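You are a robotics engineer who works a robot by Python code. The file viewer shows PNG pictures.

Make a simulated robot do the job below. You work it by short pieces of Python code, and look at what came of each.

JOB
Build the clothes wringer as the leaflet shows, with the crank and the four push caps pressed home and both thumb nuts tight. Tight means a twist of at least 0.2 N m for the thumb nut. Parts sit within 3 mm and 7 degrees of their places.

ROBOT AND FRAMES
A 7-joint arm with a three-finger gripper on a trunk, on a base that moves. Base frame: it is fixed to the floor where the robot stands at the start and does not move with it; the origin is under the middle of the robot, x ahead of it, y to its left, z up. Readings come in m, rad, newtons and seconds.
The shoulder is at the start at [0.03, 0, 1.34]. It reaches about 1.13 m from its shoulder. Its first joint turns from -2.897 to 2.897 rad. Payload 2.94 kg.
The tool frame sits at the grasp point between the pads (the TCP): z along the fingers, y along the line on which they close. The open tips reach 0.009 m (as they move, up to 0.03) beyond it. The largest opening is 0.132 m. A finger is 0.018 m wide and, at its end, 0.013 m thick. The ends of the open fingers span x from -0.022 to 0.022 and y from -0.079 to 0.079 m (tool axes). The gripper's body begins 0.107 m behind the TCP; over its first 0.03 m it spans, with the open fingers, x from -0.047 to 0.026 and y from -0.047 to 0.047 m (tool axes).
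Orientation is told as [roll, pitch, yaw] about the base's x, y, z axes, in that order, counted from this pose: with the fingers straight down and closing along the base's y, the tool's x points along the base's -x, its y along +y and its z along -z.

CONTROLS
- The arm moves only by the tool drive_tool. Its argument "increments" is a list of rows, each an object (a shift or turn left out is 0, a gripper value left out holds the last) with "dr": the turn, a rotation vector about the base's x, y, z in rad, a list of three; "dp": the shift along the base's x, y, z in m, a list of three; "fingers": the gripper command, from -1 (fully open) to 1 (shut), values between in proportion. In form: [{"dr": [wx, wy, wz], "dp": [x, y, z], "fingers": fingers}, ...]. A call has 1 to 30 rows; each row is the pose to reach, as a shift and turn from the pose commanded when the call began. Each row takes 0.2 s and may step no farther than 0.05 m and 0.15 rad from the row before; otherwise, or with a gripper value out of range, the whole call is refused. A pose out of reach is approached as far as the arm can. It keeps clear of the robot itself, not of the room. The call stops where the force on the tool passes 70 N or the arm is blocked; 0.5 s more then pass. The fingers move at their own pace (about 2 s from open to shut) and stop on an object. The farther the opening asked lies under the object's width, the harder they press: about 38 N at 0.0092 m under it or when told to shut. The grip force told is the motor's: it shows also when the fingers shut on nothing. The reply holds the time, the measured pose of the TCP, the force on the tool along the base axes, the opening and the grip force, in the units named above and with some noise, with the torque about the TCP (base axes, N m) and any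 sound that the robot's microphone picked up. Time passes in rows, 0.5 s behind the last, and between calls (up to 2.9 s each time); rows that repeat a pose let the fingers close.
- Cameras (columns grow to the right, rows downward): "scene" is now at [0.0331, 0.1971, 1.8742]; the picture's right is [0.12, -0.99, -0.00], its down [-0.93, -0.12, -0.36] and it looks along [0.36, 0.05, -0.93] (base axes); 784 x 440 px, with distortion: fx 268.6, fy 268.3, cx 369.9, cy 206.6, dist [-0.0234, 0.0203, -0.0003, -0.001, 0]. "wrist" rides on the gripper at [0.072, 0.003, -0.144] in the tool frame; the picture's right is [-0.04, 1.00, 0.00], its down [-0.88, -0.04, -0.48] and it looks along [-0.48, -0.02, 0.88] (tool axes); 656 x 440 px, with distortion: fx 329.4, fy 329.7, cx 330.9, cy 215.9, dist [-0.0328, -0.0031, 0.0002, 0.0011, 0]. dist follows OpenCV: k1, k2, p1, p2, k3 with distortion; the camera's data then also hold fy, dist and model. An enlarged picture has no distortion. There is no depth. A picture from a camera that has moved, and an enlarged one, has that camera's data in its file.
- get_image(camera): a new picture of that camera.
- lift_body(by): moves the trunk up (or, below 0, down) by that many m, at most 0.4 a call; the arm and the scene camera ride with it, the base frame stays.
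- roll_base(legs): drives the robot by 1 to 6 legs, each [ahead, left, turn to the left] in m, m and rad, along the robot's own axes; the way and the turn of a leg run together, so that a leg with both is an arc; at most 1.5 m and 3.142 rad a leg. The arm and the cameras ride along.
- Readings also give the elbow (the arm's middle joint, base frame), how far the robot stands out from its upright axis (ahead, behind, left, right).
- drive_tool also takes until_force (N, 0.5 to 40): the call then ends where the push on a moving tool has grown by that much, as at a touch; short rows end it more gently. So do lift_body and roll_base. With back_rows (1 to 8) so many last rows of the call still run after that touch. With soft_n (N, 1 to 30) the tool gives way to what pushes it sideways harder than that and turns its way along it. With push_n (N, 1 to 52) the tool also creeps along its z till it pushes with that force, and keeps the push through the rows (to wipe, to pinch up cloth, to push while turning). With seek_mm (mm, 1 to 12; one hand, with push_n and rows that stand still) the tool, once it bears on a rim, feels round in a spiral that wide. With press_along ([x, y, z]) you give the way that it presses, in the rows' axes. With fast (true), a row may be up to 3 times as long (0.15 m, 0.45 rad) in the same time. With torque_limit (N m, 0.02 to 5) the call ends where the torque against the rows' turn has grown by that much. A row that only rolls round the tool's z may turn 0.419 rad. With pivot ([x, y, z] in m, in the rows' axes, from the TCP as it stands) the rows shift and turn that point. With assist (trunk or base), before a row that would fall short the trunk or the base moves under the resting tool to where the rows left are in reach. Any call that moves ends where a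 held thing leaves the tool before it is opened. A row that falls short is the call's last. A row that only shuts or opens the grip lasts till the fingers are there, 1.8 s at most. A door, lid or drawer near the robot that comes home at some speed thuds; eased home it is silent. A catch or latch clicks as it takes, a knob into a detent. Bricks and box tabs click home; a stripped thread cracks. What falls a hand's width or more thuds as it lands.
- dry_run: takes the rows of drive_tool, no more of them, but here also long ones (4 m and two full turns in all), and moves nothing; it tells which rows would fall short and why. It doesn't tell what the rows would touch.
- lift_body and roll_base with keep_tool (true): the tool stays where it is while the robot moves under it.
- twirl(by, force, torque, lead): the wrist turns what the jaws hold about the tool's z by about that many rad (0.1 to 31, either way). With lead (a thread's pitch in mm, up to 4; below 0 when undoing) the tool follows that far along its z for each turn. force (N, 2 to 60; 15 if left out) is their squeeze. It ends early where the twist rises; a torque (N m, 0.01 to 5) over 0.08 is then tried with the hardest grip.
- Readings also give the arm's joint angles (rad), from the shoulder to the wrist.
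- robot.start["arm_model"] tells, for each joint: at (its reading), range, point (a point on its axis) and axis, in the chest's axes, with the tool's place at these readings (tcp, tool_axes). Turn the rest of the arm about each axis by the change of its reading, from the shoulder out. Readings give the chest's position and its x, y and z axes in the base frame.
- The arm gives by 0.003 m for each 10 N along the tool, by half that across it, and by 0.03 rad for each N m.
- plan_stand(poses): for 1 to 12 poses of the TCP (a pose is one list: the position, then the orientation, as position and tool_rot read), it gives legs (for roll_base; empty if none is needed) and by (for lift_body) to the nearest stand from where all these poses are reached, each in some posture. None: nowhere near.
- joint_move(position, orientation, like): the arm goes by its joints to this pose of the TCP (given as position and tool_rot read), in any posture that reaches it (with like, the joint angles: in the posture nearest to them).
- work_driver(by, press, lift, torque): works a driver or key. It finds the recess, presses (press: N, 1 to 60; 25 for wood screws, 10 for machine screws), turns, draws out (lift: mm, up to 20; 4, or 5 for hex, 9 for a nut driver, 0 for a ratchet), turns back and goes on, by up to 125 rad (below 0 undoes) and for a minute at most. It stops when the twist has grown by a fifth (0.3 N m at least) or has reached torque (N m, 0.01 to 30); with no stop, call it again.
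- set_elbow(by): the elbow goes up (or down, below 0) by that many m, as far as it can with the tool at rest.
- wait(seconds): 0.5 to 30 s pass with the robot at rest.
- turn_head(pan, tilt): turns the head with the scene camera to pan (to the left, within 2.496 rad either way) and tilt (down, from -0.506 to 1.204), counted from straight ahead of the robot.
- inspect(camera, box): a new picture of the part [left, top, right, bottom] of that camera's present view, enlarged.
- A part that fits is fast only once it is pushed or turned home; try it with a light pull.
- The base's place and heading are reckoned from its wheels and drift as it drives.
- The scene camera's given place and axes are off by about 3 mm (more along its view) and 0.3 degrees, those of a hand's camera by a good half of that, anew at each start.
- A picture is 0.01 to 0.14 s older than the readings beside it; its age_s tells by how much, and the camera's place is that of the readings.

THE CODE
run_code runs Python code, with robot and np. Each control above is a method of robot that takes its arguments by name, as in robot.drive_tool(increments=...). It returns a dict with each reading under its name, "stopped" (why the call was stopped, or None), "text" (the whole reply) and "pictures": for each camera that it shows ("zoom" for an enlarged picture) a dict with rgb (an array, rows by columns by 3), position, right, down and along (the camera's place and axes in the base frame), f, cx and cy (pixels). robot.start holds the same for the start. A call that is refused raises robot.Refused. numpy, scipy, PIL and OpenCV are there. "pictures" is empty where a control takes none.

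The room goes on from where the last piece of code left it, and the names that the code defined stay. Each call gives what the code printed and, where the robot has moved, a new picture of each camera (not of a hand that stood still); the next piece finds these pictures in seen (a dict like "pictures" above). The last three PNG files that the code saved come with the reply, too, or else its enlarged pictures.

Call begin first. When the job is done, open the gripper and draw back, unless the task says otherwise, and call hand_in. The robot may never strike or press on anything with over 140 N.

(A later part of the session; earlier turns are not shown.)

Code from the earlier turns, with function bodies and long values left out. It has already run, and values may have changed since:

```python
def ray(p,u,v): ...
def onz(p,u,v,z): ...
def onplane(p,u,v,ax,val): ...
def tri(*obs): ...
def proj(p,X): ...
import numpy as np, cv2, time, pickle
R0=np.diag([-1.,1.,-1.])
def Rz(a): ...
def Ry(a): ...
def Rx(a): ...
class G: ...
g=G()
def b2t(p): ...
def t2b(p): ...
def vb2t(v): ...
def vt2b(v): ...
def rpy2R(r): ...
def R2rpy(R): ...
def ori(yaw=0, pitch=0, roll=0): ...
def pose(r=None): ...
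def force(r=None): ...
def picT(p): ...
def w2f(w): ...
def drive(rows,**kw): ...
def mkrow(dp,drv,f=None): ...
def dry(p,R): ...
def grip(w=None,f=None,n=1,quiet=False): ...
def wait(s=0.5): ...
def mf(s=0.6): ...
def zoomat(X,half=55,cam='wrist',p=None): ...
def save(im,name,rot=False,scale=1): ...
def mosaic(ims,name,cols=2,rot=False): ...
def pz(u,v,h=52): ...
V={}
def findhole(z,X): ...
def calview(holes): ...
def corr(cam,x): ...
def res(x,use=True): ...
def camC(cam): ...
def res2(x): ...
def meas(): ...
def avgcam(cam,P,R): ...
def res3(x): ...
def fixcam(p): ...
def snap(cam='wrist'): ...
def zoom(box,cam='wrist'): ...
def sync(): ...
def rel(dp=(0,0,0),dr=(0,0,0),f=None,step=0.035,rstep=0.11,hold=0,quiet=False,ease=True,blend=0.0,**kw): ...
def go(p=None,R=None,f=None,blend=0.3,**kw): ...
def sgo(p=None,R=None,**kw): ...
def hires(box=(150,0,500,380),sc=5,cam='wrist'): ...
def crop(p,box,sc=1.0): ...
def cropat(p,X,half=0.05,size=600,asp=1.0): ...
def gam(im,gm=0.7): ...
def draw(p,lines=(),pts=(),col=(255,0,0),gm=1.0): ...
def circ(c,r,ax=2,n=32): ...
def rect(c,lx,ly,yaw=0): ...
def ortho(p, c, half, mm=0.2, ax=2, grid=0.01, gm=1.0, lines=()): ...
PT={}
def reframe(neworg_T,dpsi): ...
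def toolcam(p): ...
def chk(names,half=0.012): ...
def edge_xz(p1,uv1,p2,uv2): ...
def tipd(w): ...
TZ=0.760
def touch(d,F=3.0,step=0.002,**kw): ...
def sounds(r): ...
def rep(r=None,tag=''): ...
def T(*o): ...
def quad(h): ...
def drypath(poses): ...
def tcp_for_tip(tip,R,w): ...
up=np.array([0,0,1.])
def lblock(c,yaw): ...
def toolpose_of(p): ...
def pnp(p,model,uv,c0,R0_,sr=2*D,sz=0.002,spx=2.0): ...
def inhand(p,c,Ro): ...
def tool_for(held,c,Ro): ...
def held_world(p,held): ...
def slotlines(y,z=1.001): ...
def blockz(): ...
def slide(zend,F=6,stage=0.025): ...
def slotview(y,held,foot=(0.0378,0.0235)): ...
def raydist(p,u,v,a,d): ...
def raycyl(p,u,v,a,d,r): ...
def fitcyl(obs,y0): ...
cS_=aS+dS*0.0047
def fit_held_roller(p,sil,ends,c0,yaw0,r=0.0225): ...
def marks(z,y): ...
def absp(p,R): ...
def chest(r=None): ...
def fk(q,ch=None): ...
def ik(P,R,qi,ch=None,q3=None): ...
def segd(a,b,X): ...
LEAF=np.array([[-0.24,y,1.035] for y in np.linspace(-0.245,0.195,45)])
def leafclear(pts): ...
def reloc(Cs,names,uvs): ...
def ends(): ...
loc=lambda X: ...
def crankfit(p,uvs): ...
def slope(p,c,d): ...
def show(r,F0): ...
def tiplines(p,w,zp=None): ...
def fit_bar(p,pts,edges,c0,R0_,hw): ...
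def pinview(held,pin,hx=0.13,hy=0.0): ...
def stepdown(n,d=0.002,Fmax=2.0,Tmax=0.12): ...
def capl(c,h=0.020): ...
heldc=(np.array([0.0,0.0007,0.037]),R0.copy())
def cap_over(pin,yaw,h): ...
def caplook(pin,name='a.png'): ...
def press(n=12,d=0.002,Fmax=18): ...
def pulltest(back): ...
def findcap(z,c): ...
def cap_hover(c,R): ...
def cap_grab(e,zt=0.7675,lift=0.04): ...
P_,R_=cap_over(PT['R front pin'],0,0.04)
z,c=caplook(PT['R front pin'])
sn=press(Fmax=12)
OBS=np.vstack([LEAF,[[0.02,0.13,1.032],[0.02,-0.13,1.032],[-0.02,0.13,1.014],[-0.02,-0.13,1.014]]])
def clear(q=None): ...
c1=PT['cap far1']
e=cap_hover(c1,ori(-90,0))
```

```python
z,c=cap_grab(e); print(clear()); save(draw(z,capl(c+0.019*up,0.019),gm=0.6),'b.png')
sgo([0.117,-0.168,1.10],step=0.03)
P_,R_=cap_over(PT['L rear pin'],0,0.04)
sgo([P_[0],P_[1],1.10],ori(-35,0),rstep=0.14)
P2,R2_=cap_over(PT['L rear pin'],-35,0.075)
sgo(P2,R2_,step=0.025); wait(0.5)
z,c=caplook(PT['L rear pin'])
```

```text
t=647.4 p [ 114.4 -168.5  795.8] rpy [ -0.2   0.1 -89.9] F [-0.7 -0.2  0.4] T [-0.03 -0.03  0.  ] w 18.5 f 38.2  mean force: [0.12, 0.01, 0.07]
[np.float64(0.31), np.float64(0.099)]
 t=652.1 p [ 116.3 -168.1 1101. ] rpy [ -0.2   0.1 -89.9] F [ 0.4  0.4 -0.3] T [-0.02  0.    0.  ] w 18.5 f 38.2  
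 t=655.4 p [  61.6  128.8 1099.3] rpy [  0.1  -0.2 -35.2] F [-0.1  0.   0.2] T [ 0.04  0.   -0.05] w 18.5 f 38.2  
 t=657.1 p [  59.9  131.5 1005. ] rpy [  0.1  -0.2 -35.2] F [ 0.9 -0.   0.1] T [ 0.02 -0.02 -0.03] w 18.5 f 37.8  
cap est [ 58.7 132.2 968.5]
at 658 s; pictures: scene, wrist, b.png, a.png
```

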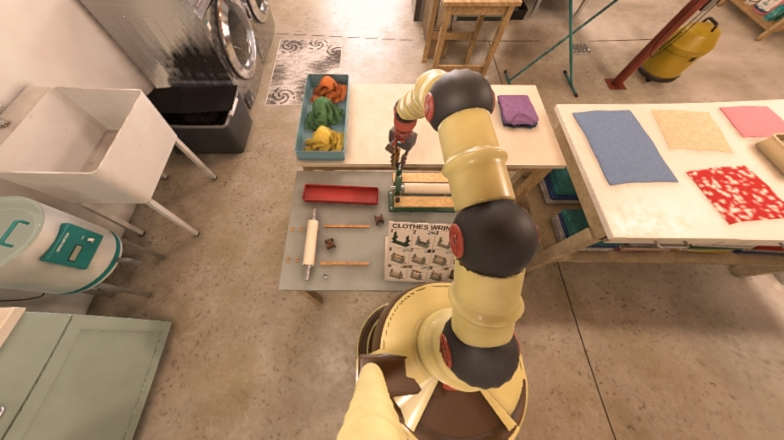

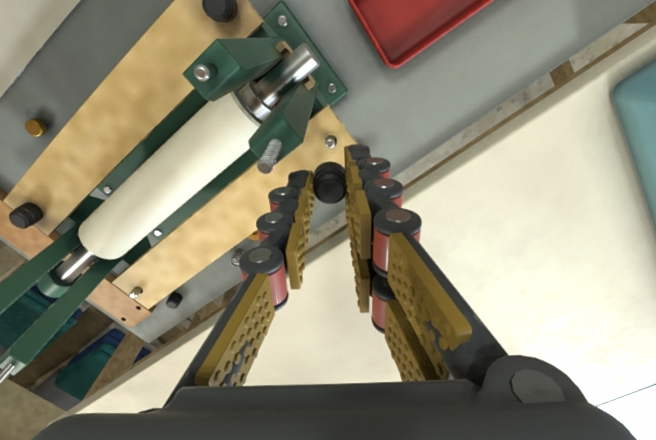

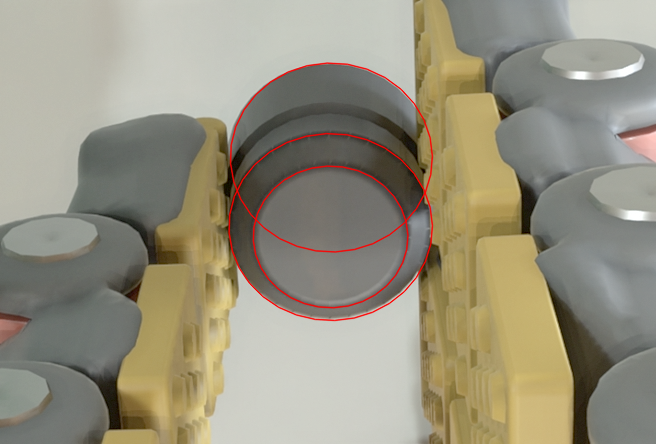

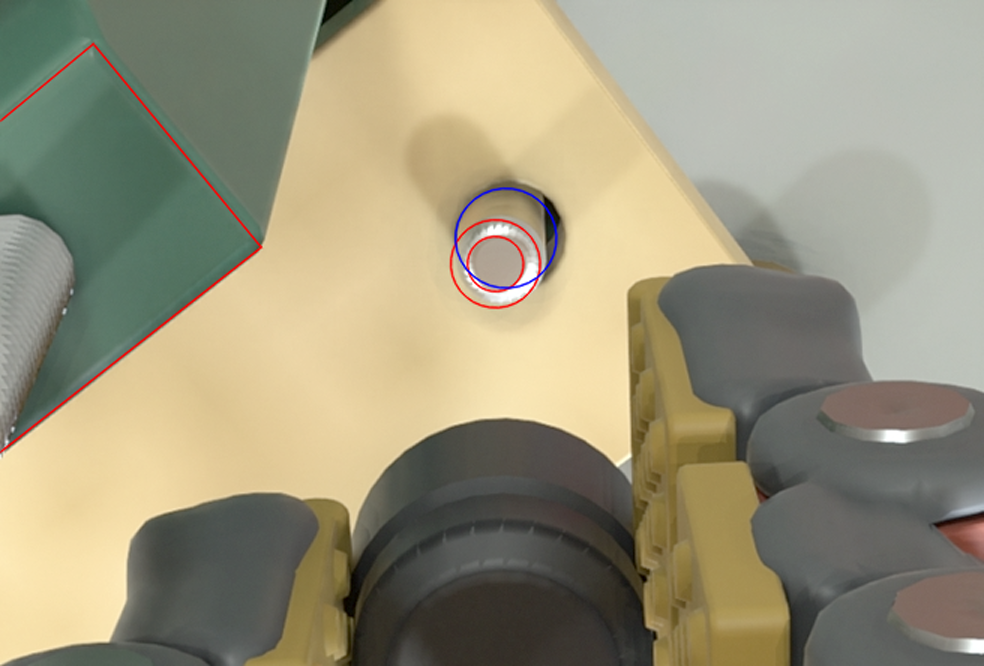

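```python
def servo(held,target,n=2,gain=0.7):
    for i in range(n):
        c,_=held_world(snap(),held); e=np.array([target[0]-c[0],target[1]-c[1],0]); print('  servo err',np.round(e[:2]*1000,1),'z',round(c[2]*1000,1))
        if np.linalg.norm(e)<0.0005: break
        rel(e*gain,hold=1,quiet=True)
P_,R_=cap_over(PT['L rear pin'],0,0.075); sgo(P_,R_,quiet=True)
P_,R_=cap_over(PT['L rear pin'],0,0.02); sgo(P_,R_,step=0.012,quiet=True)
r=go(P_-0.017*up,step=0.004,until_force=3,ease=False)
servo(heldc,[0.0602,0.1303]); F0=mf()
sn=press(Fmax=14); print(sn)
```

```text
t=662.9 p [ 59.4 128.1 931.9] rpy [-0.1 -0.1 -0.1] F [-0.8 -0.5 -0.2] T [-0.02 -0.01 -0.05] w 18.5 f 37.8  
  servo err [1.6 1.3] z 894.9
  servo err [-1.3 -0.1] z 895.2
[ 60.8 130.  930. ] [-0.2 -0.4  0.2] [-0.   -0.01  0.  ] 0.0185 []
[ 60.5 130.5 928.6] [ 0.2  0.2 -0. ] [ 0.01 -0.02  0.01] 0.0185 []
[ 60.4 130.6 926.3] [ 0.8 -1.5  2.4] [-0.08  0.01  0.  ] 0.0185 []
[ 59.8 131.2 922. ] [ 1.2 -1.5  0.8] [-0.06 -0.04  0.  ] 0.0185 []
[ 60.6 131.4 922.7] [ 2.1 -2.2  1.4] [-0.08 -0.1   0.01] 0.0185 []
[ 60.5 130.7 920.7] [ 1.  -1.4  0.7] [-0.07 -0.06  0.01] 0.0185 []
[ 59.9 130.9 918.1] [ 2.  -1.   1.5] [-0.03 -0.04 -0.01] 0.0185 []
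[ 59.9 130.9 918. ] [ 1.5 -0.6  6.6] [ 0.03 -0.    0.03] 0.0185 []
[ 60.  130.8 918.1] [ 0.3 -0.4 11.3] [0.01 0.05 0.02] 0.0185 ['heard: snap']
[ 60.1 130.8 918. ] [-1.9 -0.8 15.3] [-0.05  0.09  0.  ] 0.0185 []
True
at 672 s; pictures: scene, wrist
```

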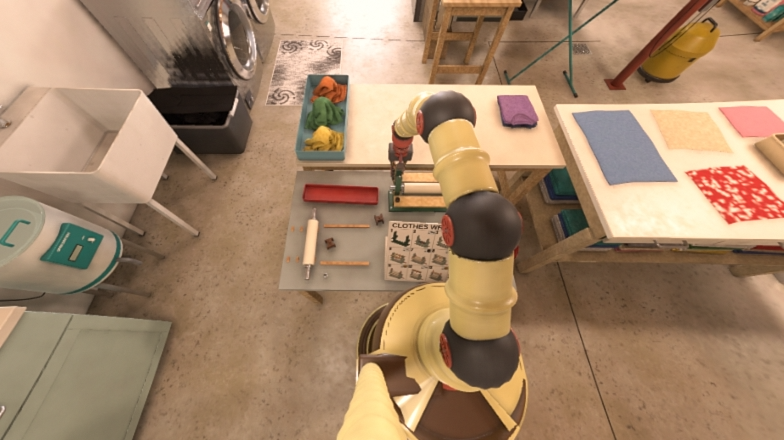

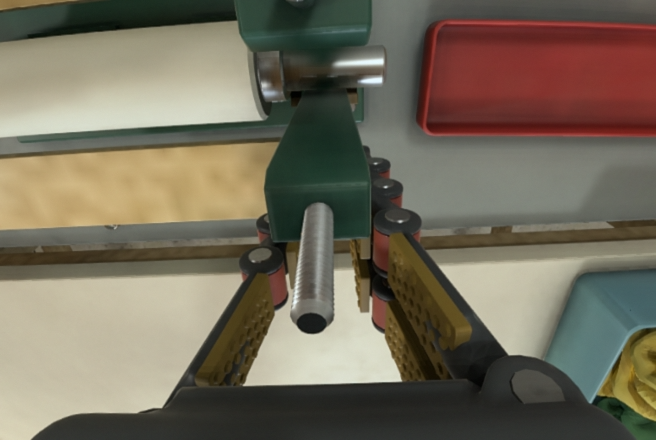

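```python
pulltest(0.007)
grip(0.032,n=2); sync()
rel([0.001,0,0.03],step=0.01,quiet=True); sgo([0.062,0.13,1.10])
c2=PT['cap far2']
sgo([c2[0],c2[1],1.10],ori(-90,0),rstep=0.14); sgo([c2[0],c2[1],0.90],step=0.025); print(clear())
print(drypath([([c2[0],c2[1],0.795],ori(-90,0))]))
e=cap_hover(c2,ori(-90,0)); print(clear())
```

```text
[ 60.3 130.7 918.5] [ 1.6 -0.4  2.9] [ 0.04 -0.03  0.05] 0.0185 []
[ 60.2 130.7 918.5] [ 4.1 -0.7 -2.4] [ 0.   -0.12  0.01] 0.0185 []
 t=674.8 p [ 60.4 130.7 918.5] rpy [-0.1 -0.1 -0.1] F [-0.2  0.3  0. ] T [-0.03  0.01  0.  ] w 32.1 f 0.1  mean force: [0.69, 0.48, -0.06]
 t=678.2 p [  63.   128.9 1100.2] rpy [-0.1 -0.2 -0.1] F [-0.3  0.  -0.1] T [-0.02  0.    0.  ] w 32.1 f 0.2  
 t=682.2 p [ 133.9 -231.4 1099.6] rpy [  0.1   0.4 -90. ] F [-0.1  0.8 -0.7] T [-0.02  0.01 -0.01] w 32.1 f 0.0  
 t=684.7 p [ 133.  -229.5  900.9] rpy [  0.1   0.4 -90. ] F [-0.   0.6 -0.4] T [-0.03 -0.05  0.07] w 32.1 f 0.1  
[np.float64(0.343), np.float64(0.164)]
every row is in reach
 t=686.2 p [ 133.3 -231.4  828.1] rpy [ -0.1   0.  -90. ] F [0.4 0.4 0.7] T [0.01 0.01 0.03] w 32.1 f 0.0  
cap [ 134.3 -231.1  779. ] tip [ 133.8 -230.9  798.4]
[np.float64(0.289), np.float64(0.149)]
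at 687 s; pictures: scene, wrist, a.png
```

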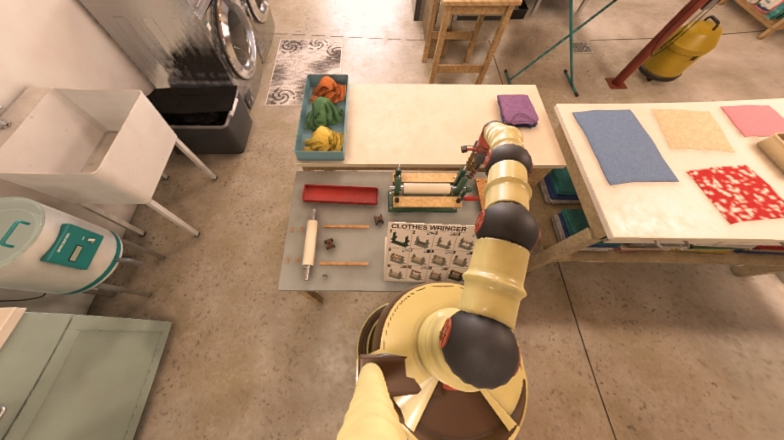

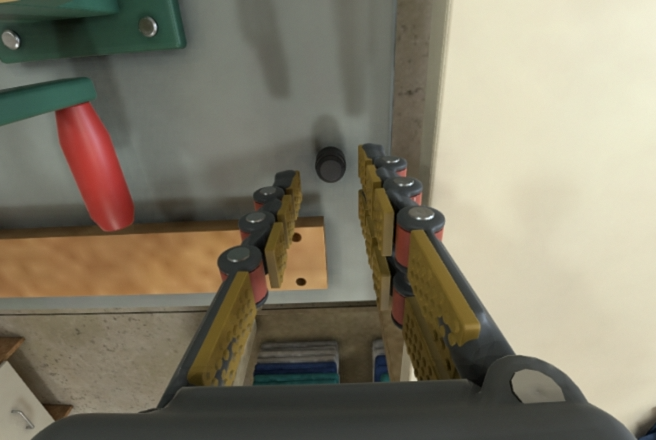

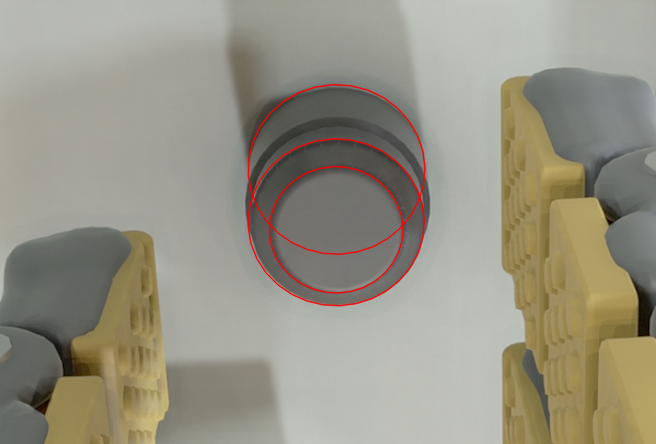

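```python
z,c=cap_grab(e); save(draw(z,capl(c+0.019*up,0.019),gm=0.6),'b.png')
assert 0.017<g.last['gripper_width']<0.021
sgo([0.13,-0.23,1.10],step=0.03)
P_,R_=cap_over(PT['R rear pin'],0,0.02)
sgo([P_[0],P_[1],1.10],R_,rstep=0.14); sgo(P_+0.04*up,step=0.025,quiet=True); sgo(P_,step=0.012,quiet=True)
r=go(P_-0.017*up,step=0.004,until_force=3,ease=False)
servo(heldc,[0.060,-0.130],gain=0.5); F0=mf()
sn=press(Fmax=14); print(sn)
```

```text
t=691.6 p [ 133.6 -233.   798.9] rpy [ -0.2   0.1 -90. ] F [ 0.1 -0.5  0.1] T [ 0.02 -0.01 -0.03] w 19.3 f 38.1  mean force: [-0.18, -0.18, 0.21]
 t=696.4 p [ 129.7 -230.8 1101.6] rpy [  0.   0. -90.] F [-0.7  1.  -0.1] T [-0.01 -0.01  0.02] w 19.3 f 37.7  
 t=700.3 p [  59.8 -131.9 1098.5] rpy [ 0.1  0.  -0.3] F [0.2 0.7 0.3] T [-0.01 -0.01  0.02] w 19.3 f 38.1  
 t=705.0 p [  59.8 -130.2  932.4] rpy [ 0.1  0.  -0.3] F [ 0.2 -0.1 -0.1] T [ 0.   -0.04  0.04] w 19.3 f 38.1  
  servo err [ 0.3 -0. ] z 895.6
[  59.9 -132.8  931.5] [0.1 0.1 0.3] [0.01 0.01 0.03] 0.0193 []
[  59.  -131.4  931.2] [-0.5  0.4  2.2] [-0.   -0.03 -0.01] 0.0193 []
[  59.2 -131.4  931. ] [-1.5  0.3  6.4] [0.   0.02 0.01] 0.0193 []
[  59.8 -131.   929. ] [-2.3 -0.7 10.5] [-0.01  0.03  0.  ] 0.0193 []
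[  60.9 -130.2  921. ] [ 2.4  1.2 -0.1] [ 0.03 -0.17 -0.03] 0.0188 []
[  60.8 -130.1  921.1] [3.2 0.3 1. ] [ 0.01 -0.11  0.  ] 0.0188 []
[  60.8 -130.3  920.7] [2.  1.2 3.4] [ 0.05 -0.02 -0.01] 0.0188 []
[  61.1 -130.2  920.5] [0.5 0.2 7.3] [-0.    0.04 -0.03] 0.0188 []
[  61.3 -130.2  920.4] [1.1 2.3 9.7] [-0.01  0.01 -0.02] 0.0188 ['heard: snap']
[  61.3 -130.2  920.3] [-0.8  2.2 13.8] [0.03 0.05 0.04] 0.0188 []
[  61.3 -130.2  920.3] [-1.9  3.1 18.1] [ 0.09  0.12 -0.03] 0.0188 []
True
at 713 s; pictures: scene, wrist, b.png
```

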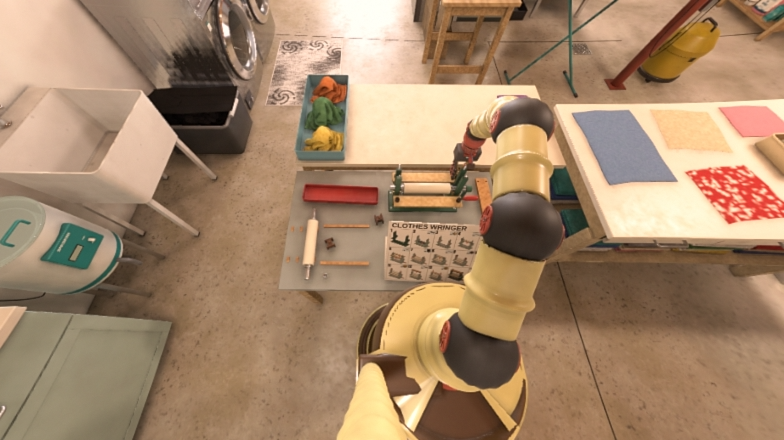

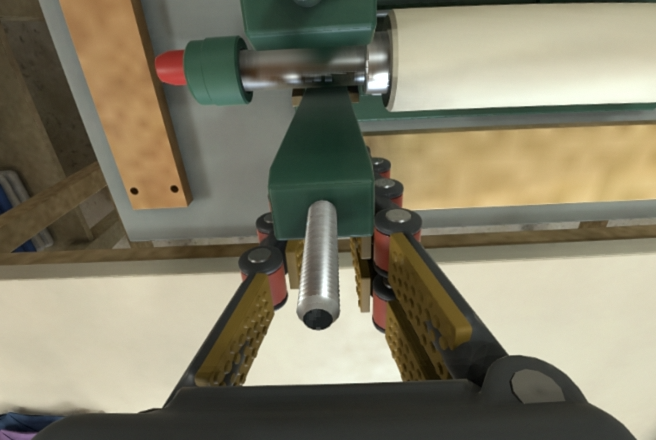

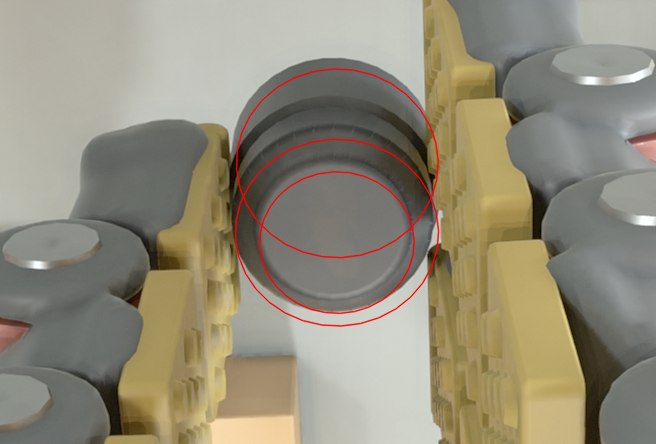

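```python
pulltest(0.0085)
grip(0.032,n=2); sync()
rel([0.001,0,0.03],step=0.01,quiet=True); sgo([0.062,-0.13,1.11])
sgo([0.0,0.0,1.11],f=w2f(0.058)); 
w=snap(); save(w,'b.png',rot=True,scale=1.5)
sgo([cS_[0],cS_[1],1.11],ori(0.1,0)); sgo([cS_[0],cS_[1],0.88]); wait(0.5)
w=hires((250,0,410,330),3); 
save(draw(w,[rect(cS_,0.196,0.045,0.1),circ(cS_+[0.098,0,0],0.0225,0),circ(cS_+[0.157,0,0],0.008,0)]),'a.png'); print(toolpose_of(w)[0])
```

```text
[  61.4 -130.   920.3] [0.6 2.1 2.5] [-0.08 -0.05  0.02] 0.0188 []
[  61.3 -130.1  920.3] [ 3.7  1.9 -2.1] [-0.08 -0.1  -0.03] 0.0188 []
 t=717.4 p [  62.  -131.2  919.7] rpy [ 0.1 -0.3 -0.1] F [-0.7  0.  -0.2] T [-0.   -0.03 -0.01] w 31.1 f 0.1  mean force: [0.1, 0.95, -0.04]
 t=720.9 p [  59.2 -129.5 1109.1] rpy [-0.1  0.1 -0.2] F [-0.3  0.9  0.4] T [-0.02  0.03  0.01] w 31.7 f 0.0  
 t=723.3 p [  -1.5    0.2 1110.7] rpy [-0.1  0.2 -0.2] F [-0.4  0.3  0.3] T [0.01 0.01 0.  ] w 57.2 f 0.0  
 t=727.5 p [-215.6  503.3 1109.1] rpy [ 0.1 -0.1  0.3] F [ 0.5  0.7 -0.7] T [-0.01  0.03  0.  ] w 57.2 f 0.1  
 t=729.7 p [-217.2  501.1  879. ] rpy [ 0.2 -0.1  0.3] F [-0.5 -0.2  0.7] T [0.04 0.04 0.03] w 57.7 f 0.1  
[-0.2166  0.5007  0.8793]
at 730 s; pictures: scene, wrist, b.png, a.png
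```

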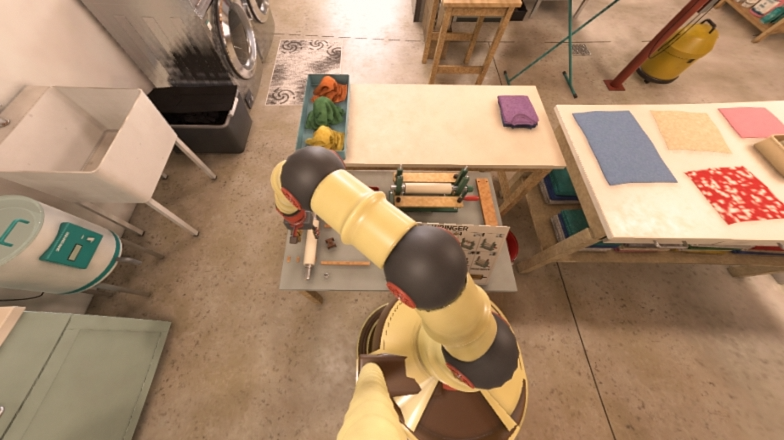

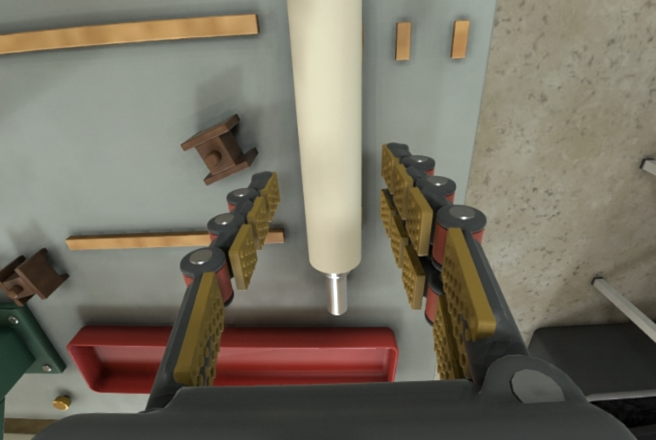

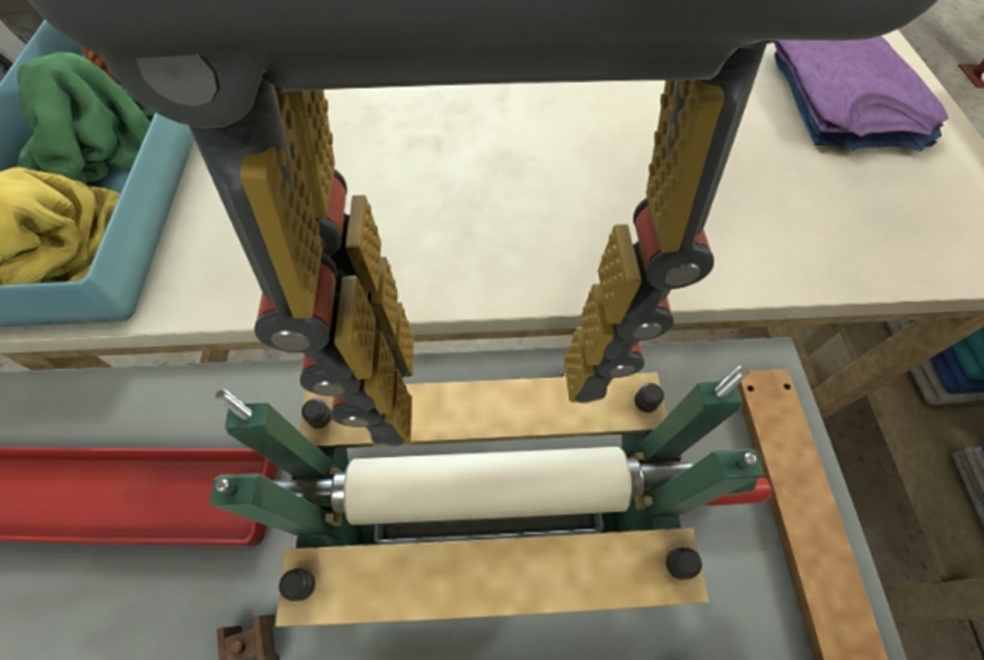

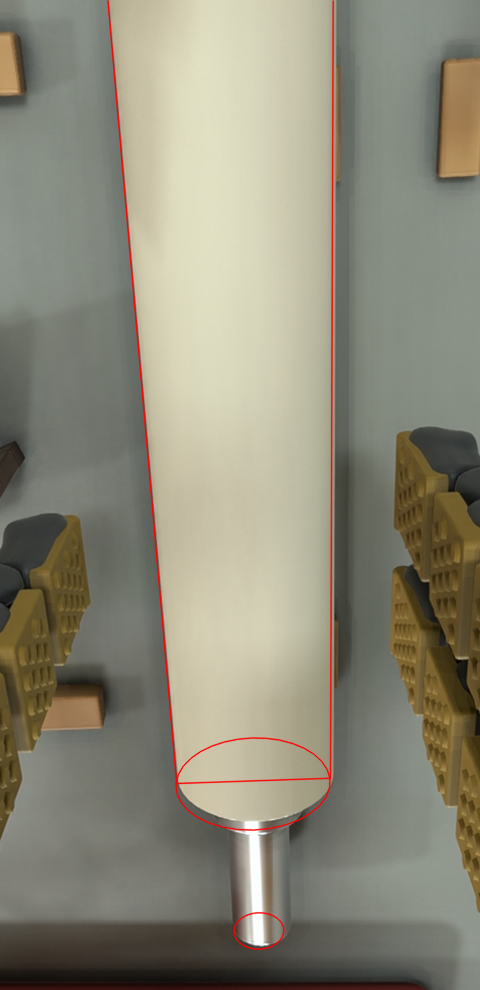

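```python
r=go([cS_[0],cS_[1],0.84]); r=go([cS_[0],cS_[1],0.8075],until_force=5,step=0.005,ease=False)
assert not r['stopped']
grip(0.030,n=2); Pgr=g.cmd[0].copy(); print(pose()[0]-Pgr)
sgo(g.cmd[0]+0.06*up,step=0.015); print(mf(),force()[1])
V['GR2']=hires((240,0,420,390),3); save(V['GR2'],'b.png')
held=(np.array([0.0003,0.0001,0.0195]),R0.copy())
Pp,Rp=tool_for(held,[0,0,0.932],Rz(np.pi/2))
sgo([-0.2,0.50,1.11],step=0.025)
sgo([-0.05,0.25,1.11],Rp,step=0.025,rstep=0.09)
sgo([Pp[0],Pp[1],1.11],step=0.025)
sgo(Pp+up*(1.03-0.932),step=0.02); servo(held,[0,0],gain=0.5)
r=slide(0.94,F=6,stage=0.045); wait(0.5)
s_=snap('scene'); a=zoomat([0,0.12,0.92],18,'scene',s_); b=zoomat([0,-0.12,0.92],18,'scene',s_)
mosaic([a,b],'a.png')
```

```text
t=731.0 p [-214.8  501.4  840.3] rpy [ 0.2 -0.1  0.3] F [0.2 0.1 0.2] T [-0.02  0.02 -0.05] w 57.2 f 0.1  
 t=732.7 p [-214.7  502.   807.6] rpy [ 0.2 -0.1  0.3] F [-0.2  0.2 -0.7] T [ 0.02 -0.    0.02] w 57.2 f 0.1  
 t=734.1 p [-215.7  502.4  807.1] rpy [0.1 0.1 0.3] F [0.8 1.1 0.1] T [-0.01  0.01 -0.01] w 45.6 f 37.9  mean force: [-0.16, 0.09, -0.17]
[-0.0005  0.001  -0.0004]
 t=735.6 p [-216.2  501.8  867.3] rpy [0.1 0.1 0.3] F [ 0.4  1.2 -9. ] T [ 0.03 -0.02  0.01] w 45.6 f 38.2  
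[-0.0986  0.1558 -8.59  ] [0.0043 0.0297 0.02  ]
 t=739.1 p [-199.9  498.7 1110.6] rpy [0.1 0.1 0.3] F [ 0.4  0.8 -9.3] T [0.01 0.03 0.02] w 45.6 f 37.7  
 t=743.5 p [ -51.5  249.4 1110.4] rpy [ 0.1  0.  89.7] F [-0.9 -0.1 -8.9] T [0.01 0.01 0.02] w 45.6 f 38.0  
 t=746.5 p [  -0.9   -0.3 1107.8] rpy [ 0.2  0.2 89.8] F [ 0.8 -0.4 -9.3] T [-0.    0.04  0.  ] w 45.6 f 38.1  
 t=747.9 p [   0.8    0.2 1050.8] rpy [ 0.2  0.2 89.8] F [ 0.1 -0.7 -9.1] T [ 0.03 -0.01 -0.02] w 45.6 f 37.9  
  servo err [-1.   0.7] z 1031.2
  servo err [-0.3  0.1] z 1030.8
 t=751.2 p [   0.3    1.5 1004.9] rpy [ 0.2  0.2 89.8] F [ 0.5  0.3 -9.8] T [0.01 0.02 0.01] w 45.6 f 37.4  
   part [  0.2   1.2 985.4] [0.087, 0.55, 0.614, 1.384, -0.002, 0.59, -1.646]
 t=754.0 p [  0.8  -0.2 959.6] rpy [ 0.2  0.2 89.8] F [ 0.2  0.1 -8.9] T [-0.01  0.02  0.04] w 45.6 f 38.2  
   part [  0.6  -0.6 940.1] [0.087, 0.628, 0.634, 1.342, -0.002, 0.534, -1.644]
at 755 s; pictures: scene, wrist, b.png, a.png
```

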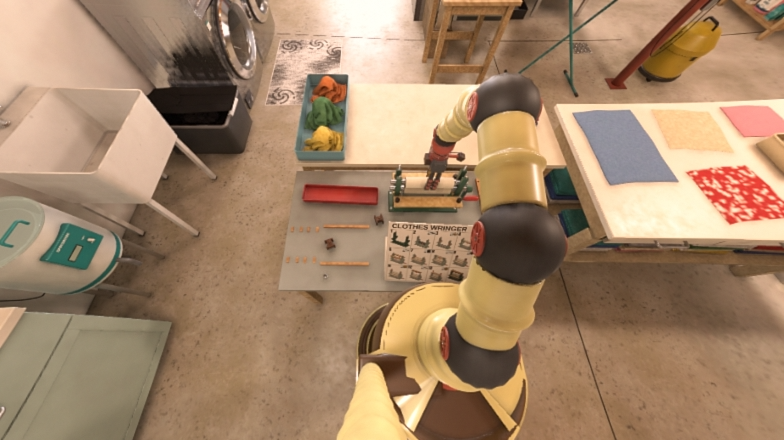

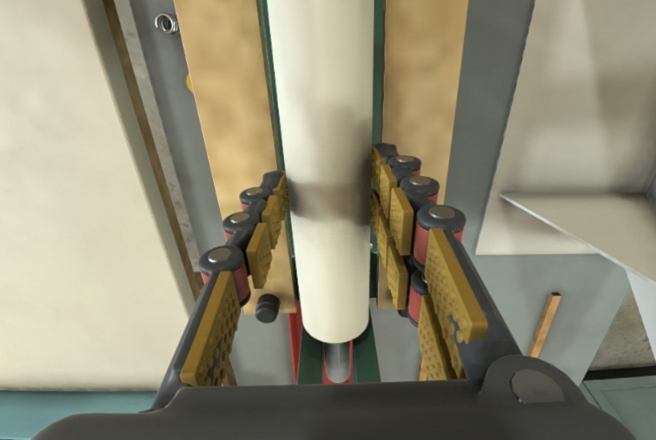

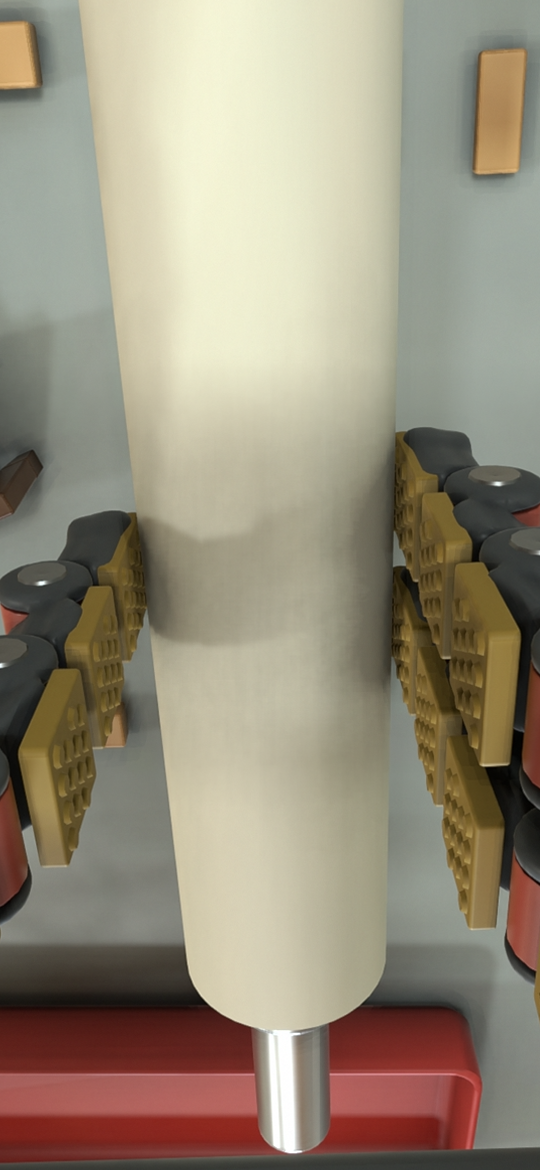

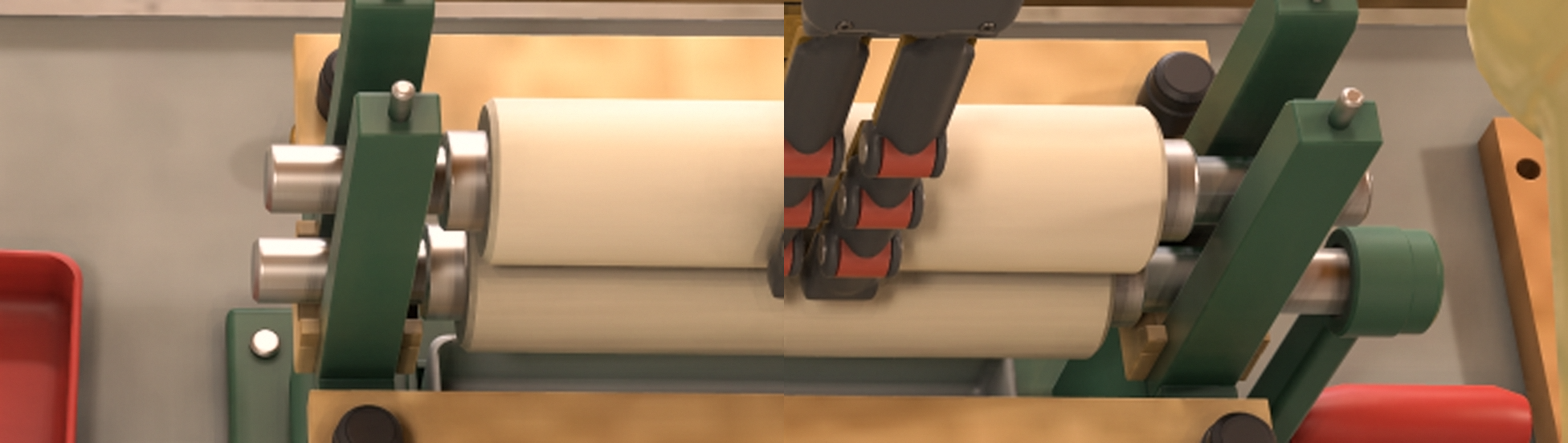

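```python
touch([0,0,-0.012],F=6,step=0.001); print(blockz(),mf(),force()[1])
rel([0,0,-0.002]); print(mf(),force()[1])
grip(0.062,n=2); sync()
sgo(g.cmd[0]+0.04*up,step=0.012); sgo([0,0.0,1.09],f=w2f(0.09)); 
sgo([0,0.19,1.09]); wait(0.5)
a=hires((290,40,380,150),6); V['ul']=a
sgo([0,-0.045,1.09]); wait(0.5)
b=hires((290,20,380,150),6); V['ur']=b
mosaic([ortho(a,[0,0.125,0.932],(0.04,0.03),mm=0.12,gm=0.8),ortho(b,[0,-0.125,0.932],(0.04,0.03),mm=0.12,gm=0.8)],'a.png')
```

```text
t=756.7 p [  0.2   0.4 955.9] rpy [ 0.2  0.1 89.8] F [-0.5 -0.7 -6.2] T [-0.05  0.03 -0.09] w 45.6 f 38.1 stopped in row 8: TOUCH 
[-0.      0.      0.9364] [ 0.2819 -1.0514 -6.62  ] [ 0.0425  0.014  -0.01  ]
 t=757.8 p [  0.4   0.5 955.9] rpy [ 0.2  0.1 89.8] F [-0.5 -0.7 -5.5] T [ 0.01 -0.01 -0.03] w 45.6 f 38.0  
[-0.3257 -0.852  -4.45  ] [0.082  0.0083 0.02  ]
 t=760.2 p [  1.2   1.8 956.4] rpy [ 0.3  0.2 89.8] F [0.9 0.1 0.3] T [ 0.   -0.05  0.  ] w 61.9 f 0.0  mean force: [0.03, -0.19, -1.96]
 t=761.7 p [ -0.3   0.1 993.1] rpy [ 0.2  0.2 89.8] F [-0.4 -0.2  0.3] T [-0.01  0.01 -0.01] w 61.9 f 0.1  
 t=763.2 p [  -0.5    1.2 1087.7] rpy [ 0.3  0.2 89.8] F [-1.   0.6 -0.6] T [-0.   -0.01  0.  ] w 90.1 f 0.0  
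 t=765.1 p [   0.9  189.4 1089. ] rpy [ 0.3  0.3 89.8] F [-0.1  0.1  0.6] T [-0.02  0.03  0.03] w 90.1 f 0.1  
 t=768.5 p [  -0.2  -45.3 1090.7] rpy [ 0.3  0.2 89.8] F [-1.   0.3  0.1] T [-0.02 -0.02  0.02] w 90.1 f 0.0
at 769 s; pictures: scene, wrist, a.png
```

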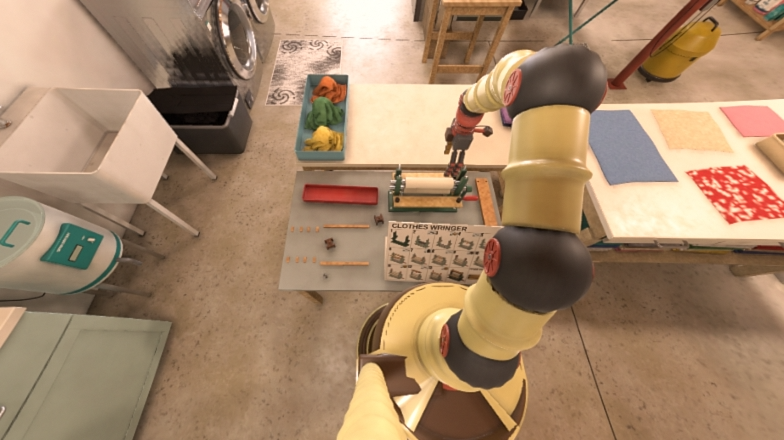

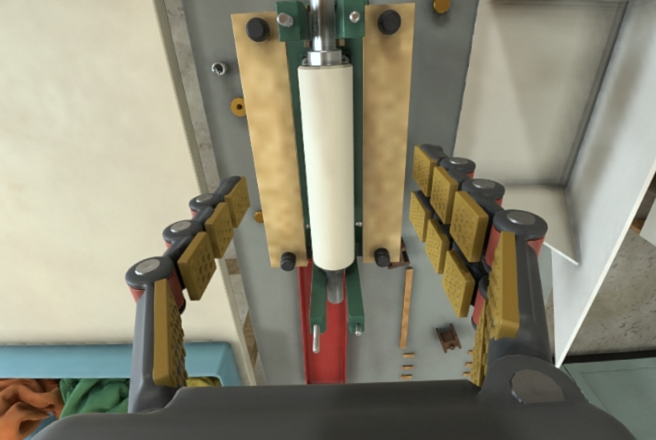

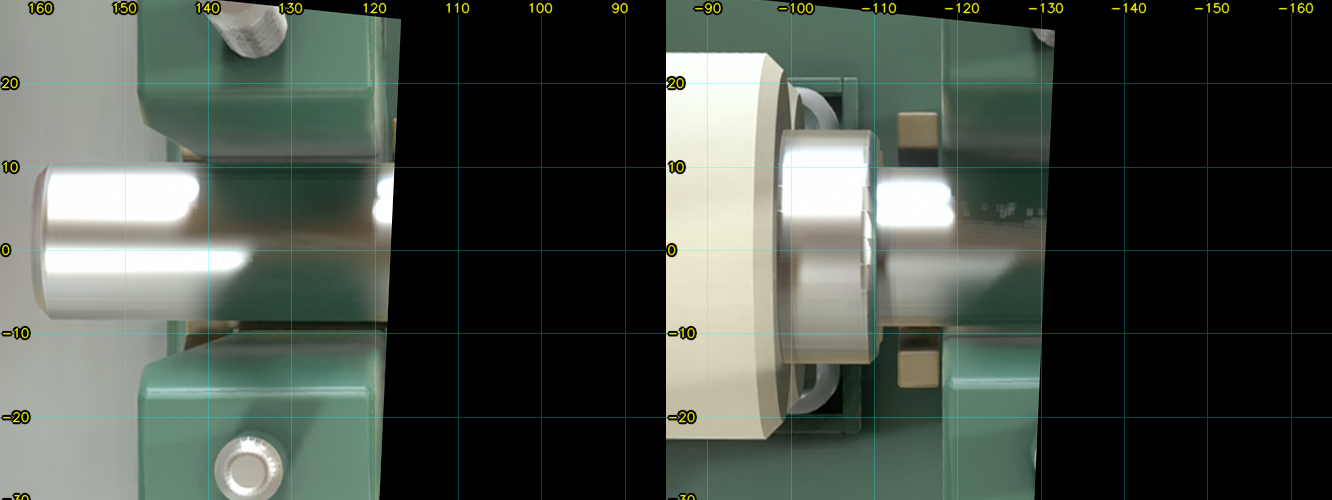

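```python
d2=np.array([-0.222,0.418,0.785])
sgo([-0.15,0.35,1.10],ori(18,0),rstep=0.14,f=w2f(0.09))
sgo([d2[0]+0.025,d2[1]+0.008,0.87]); wait(0.5); V['D1']=zoomat(d2,55)
sgo([d2[0]-0.075,d2[1]-0.025,0.87]); wait(0.5); V['D2']=zoomat(d2,55)
mosaic([gam(V['D1']['rgb'],0.6),gam(V['D2']['rgb'],0.6)],'a.png')
```

```text
t=773.2 p [-152.   349.9 1100.3] rpy [-0.3 -0.2 18.3] F [-0.3 -0.6 -0.4] T [ 0.03 -0.   -0.04] w 90.1 f 0.2  
 t=775.6 p [-197.3  426.9  868.6] rpy [-0.4 -0.2 18.3] F [-0.8 -0.1 -0.5] T [-0.01 -0.04  0.03] w 90.1 f 0.1  
 t=777.9 p [-298.7  391.5  870.8] rpy [-0.4 -0.2 18.3] F [-0.3  0.5  0.2] T [ 0.01 -0.   -0.04] w 90.1 f 0.1
at 778 s; pictures: scene, wrist, a.png
```

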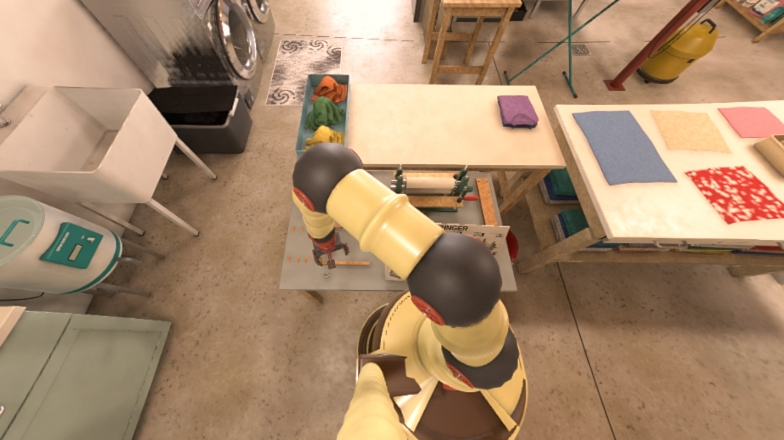

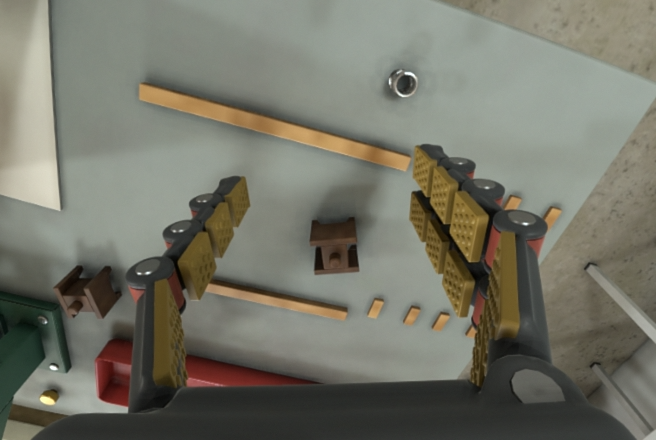

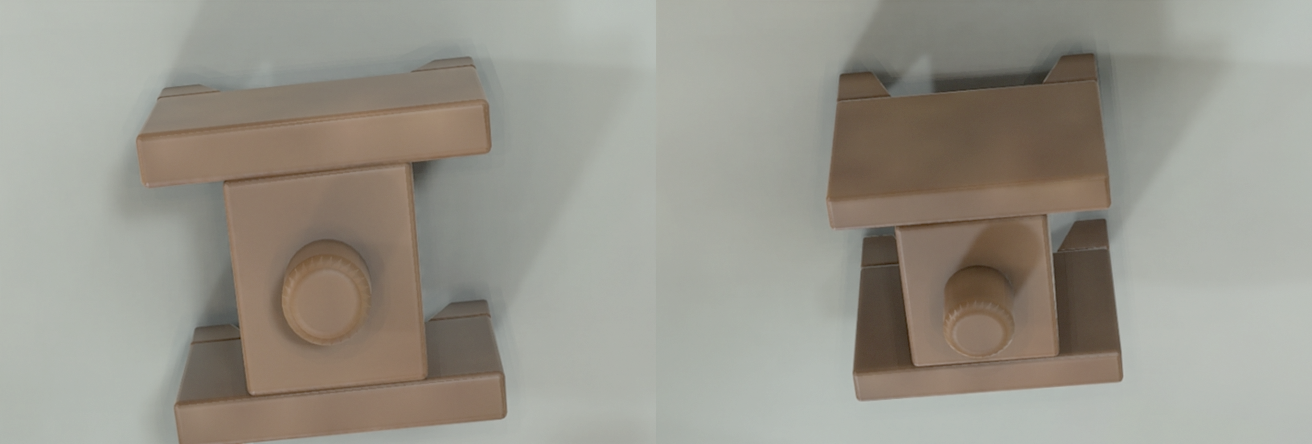

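```python
D1,D2=V['D1'],V['D2']
h=[T((D1,136,137),(D2,172,199)),T((D1,488,100),(D2,452,176)),T((D1,507,416),(D2,467,380)),T((D1,178,443),(D2,201,400))]
quad([h[0],h[1],h[2],h[3]])
sp=T((D1,326,305),(D2,322,334))
print('body',T((D1,224,181),(D2,239,227)),T((D1,413,163),(D2,391,215)),T((D1,427,379),(D2,402,356)),T((D1,248,394),(D2,257,365)))
print('flange bottom',T((D1,158,100),(D2,181,101)),'foot',T((D1,163,88),(D2,184,73)))
print('spigot dia',np.linalg.norm(onz(D1,282,297,sp[2]-0.0015)-onz(D1,372,292,sp[2]-0.0015)))
s1=np.array([-0.349,0.435,0.775]); s1=onz(snap(),403,84,0.775); print(s1)
V['SP1']=zoomat(s1,45)
sgo([-0.40,s1[1]-0.02,0.84],ori(18,0)); wait(0.5); V['SP2']=zoomat(s1,45)
mosaic([V['SP1'],V['SP2']],'a.png')
```

```text
[-227.4  394.9  796.8] [0.24 0.24]
[-241.1  429.6  796.8] [0.35 0.35]
[-209.2  442.2  796.3] [0.32 0.32]
[-196.2  407.   797.2] [0.25 0.25]
c [-218.4  418.4  796.8] lx 33.9 ly 37.4 yaw 21.1
[-217.8  418.5  805.4] [0.37 0.37]
[-225.4  404.8  796.6] [0.43 0.43]
[-232.7  423.9  796.4] [0.4 0.4]
[-210.8  432.2  796.5] [0.35 0.35]
[-203.5  413.2  796.2] [0.34 0.34]
body [-0.2254  0.4048  0.7966] [-0.2327  0.4239  0.7964] [-0.2108  0.4322  0.7965] [-0.2035  0.4132  0.7962]
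[-227.2  394.8  770.7] [0.4 0.4]
[-227.4  394.7  762.9] [0.36 0.36]
flange bottom [-0.2272  0.3948  0.7707] foot [-0.2274  0.3947  0.7629]
spigot dia 0.009605488289921015
[-0.3549  0.427   0.775 ]
 t=780.5 p [-399.3  406.3  838.9] rpy [ 0.1  0.1 18.2] F [0.2 0.3 0.7] T [0.02 0.01 0.  ] w 90.1 f 0.1
at 781 s; pictures: scene, wrist, a.png
```

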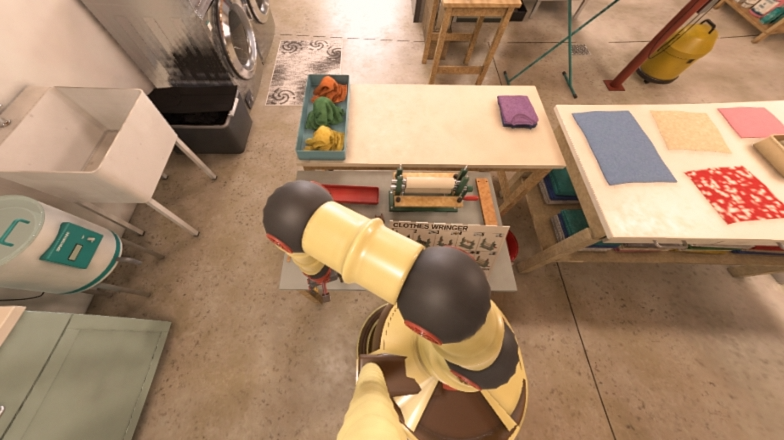

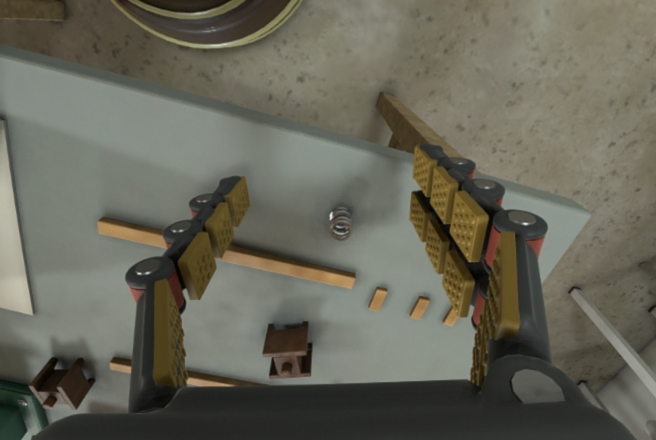

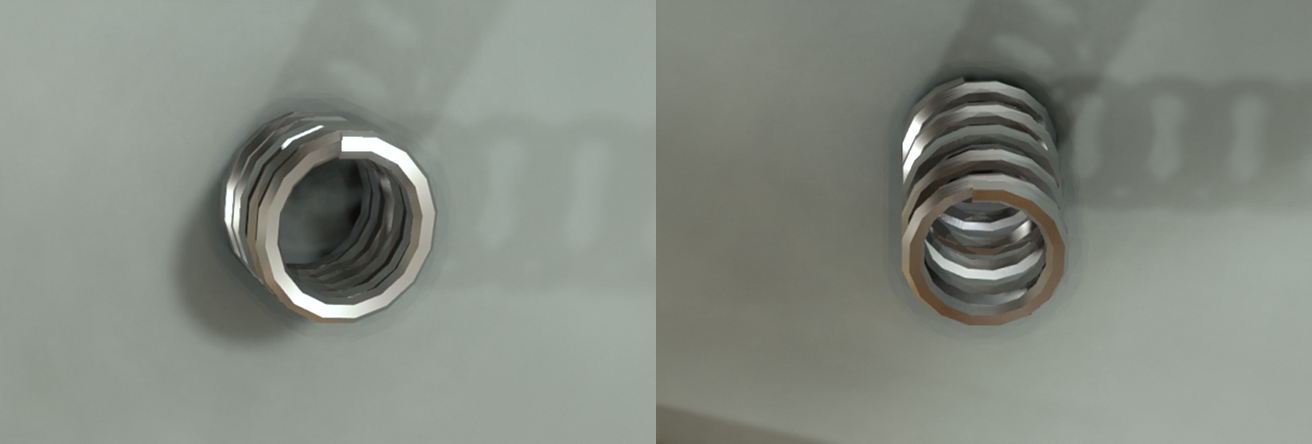

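```python
st=T((V['SP1'],347,227),(V['SP2'],328,257))
print('OD',np.linalg.norm(onz(V['SP2'],246,257,st[2])-onz(V['SP2'],411,257,st[2])),'ID',np.linalg.norm(onz(V['SP2'],268,257,st[2])-onz(V['SP2'],389,257,st[2])))
PT['spring near']=st
cD=np.array([-0.2181,0.4185,TZ]); ywD=21.1-90
def dblock(c,yaw):
    c=np.array(c,float); return [rect(c+[0,0,0.0365],0.0376,0.0345,yaw),rect(c+[0,0,0.0365],0.0204,0.0235,yaw),circ(c+[0,0,0.045],0.0035)]
sgo([-0.25,0.42,0.88],ori(ywD,0),f=w2f(0.05),rstep=0.14)
sgo([cD[0],cD[1],0.845]); wait(0.5)
z=zoomat(cD+0.03*up,70); save(draw(z,dblock(cD,ywD),gm=0.6),'a.png'); print(toolpose_of(z)[0])
```

```text
[-355.7  426.9  783.3] [0.19 0.19]
OD 0.01608403436497902 ID 0.011794958475599198
 t=784.0 p [-248.1  419.6  879.8] rpy [ -0.3  -0.3 -68.8] F [ 0.3  0.8 -0.7] T [0.01 0.03 0.01] w 50.3 f 0.2  
 t=785.0 p [-220.8  417.2  844.1] rpy [ -0.3  -0.3 -68.6] F [0.1 0.6 0.2] T [-0.   -0.03  0.  ] w 50.3 f 0.0  
[-0.2194  0.4174  0.8437]
at 786 s; pictures: scene, wrist, a.png
```

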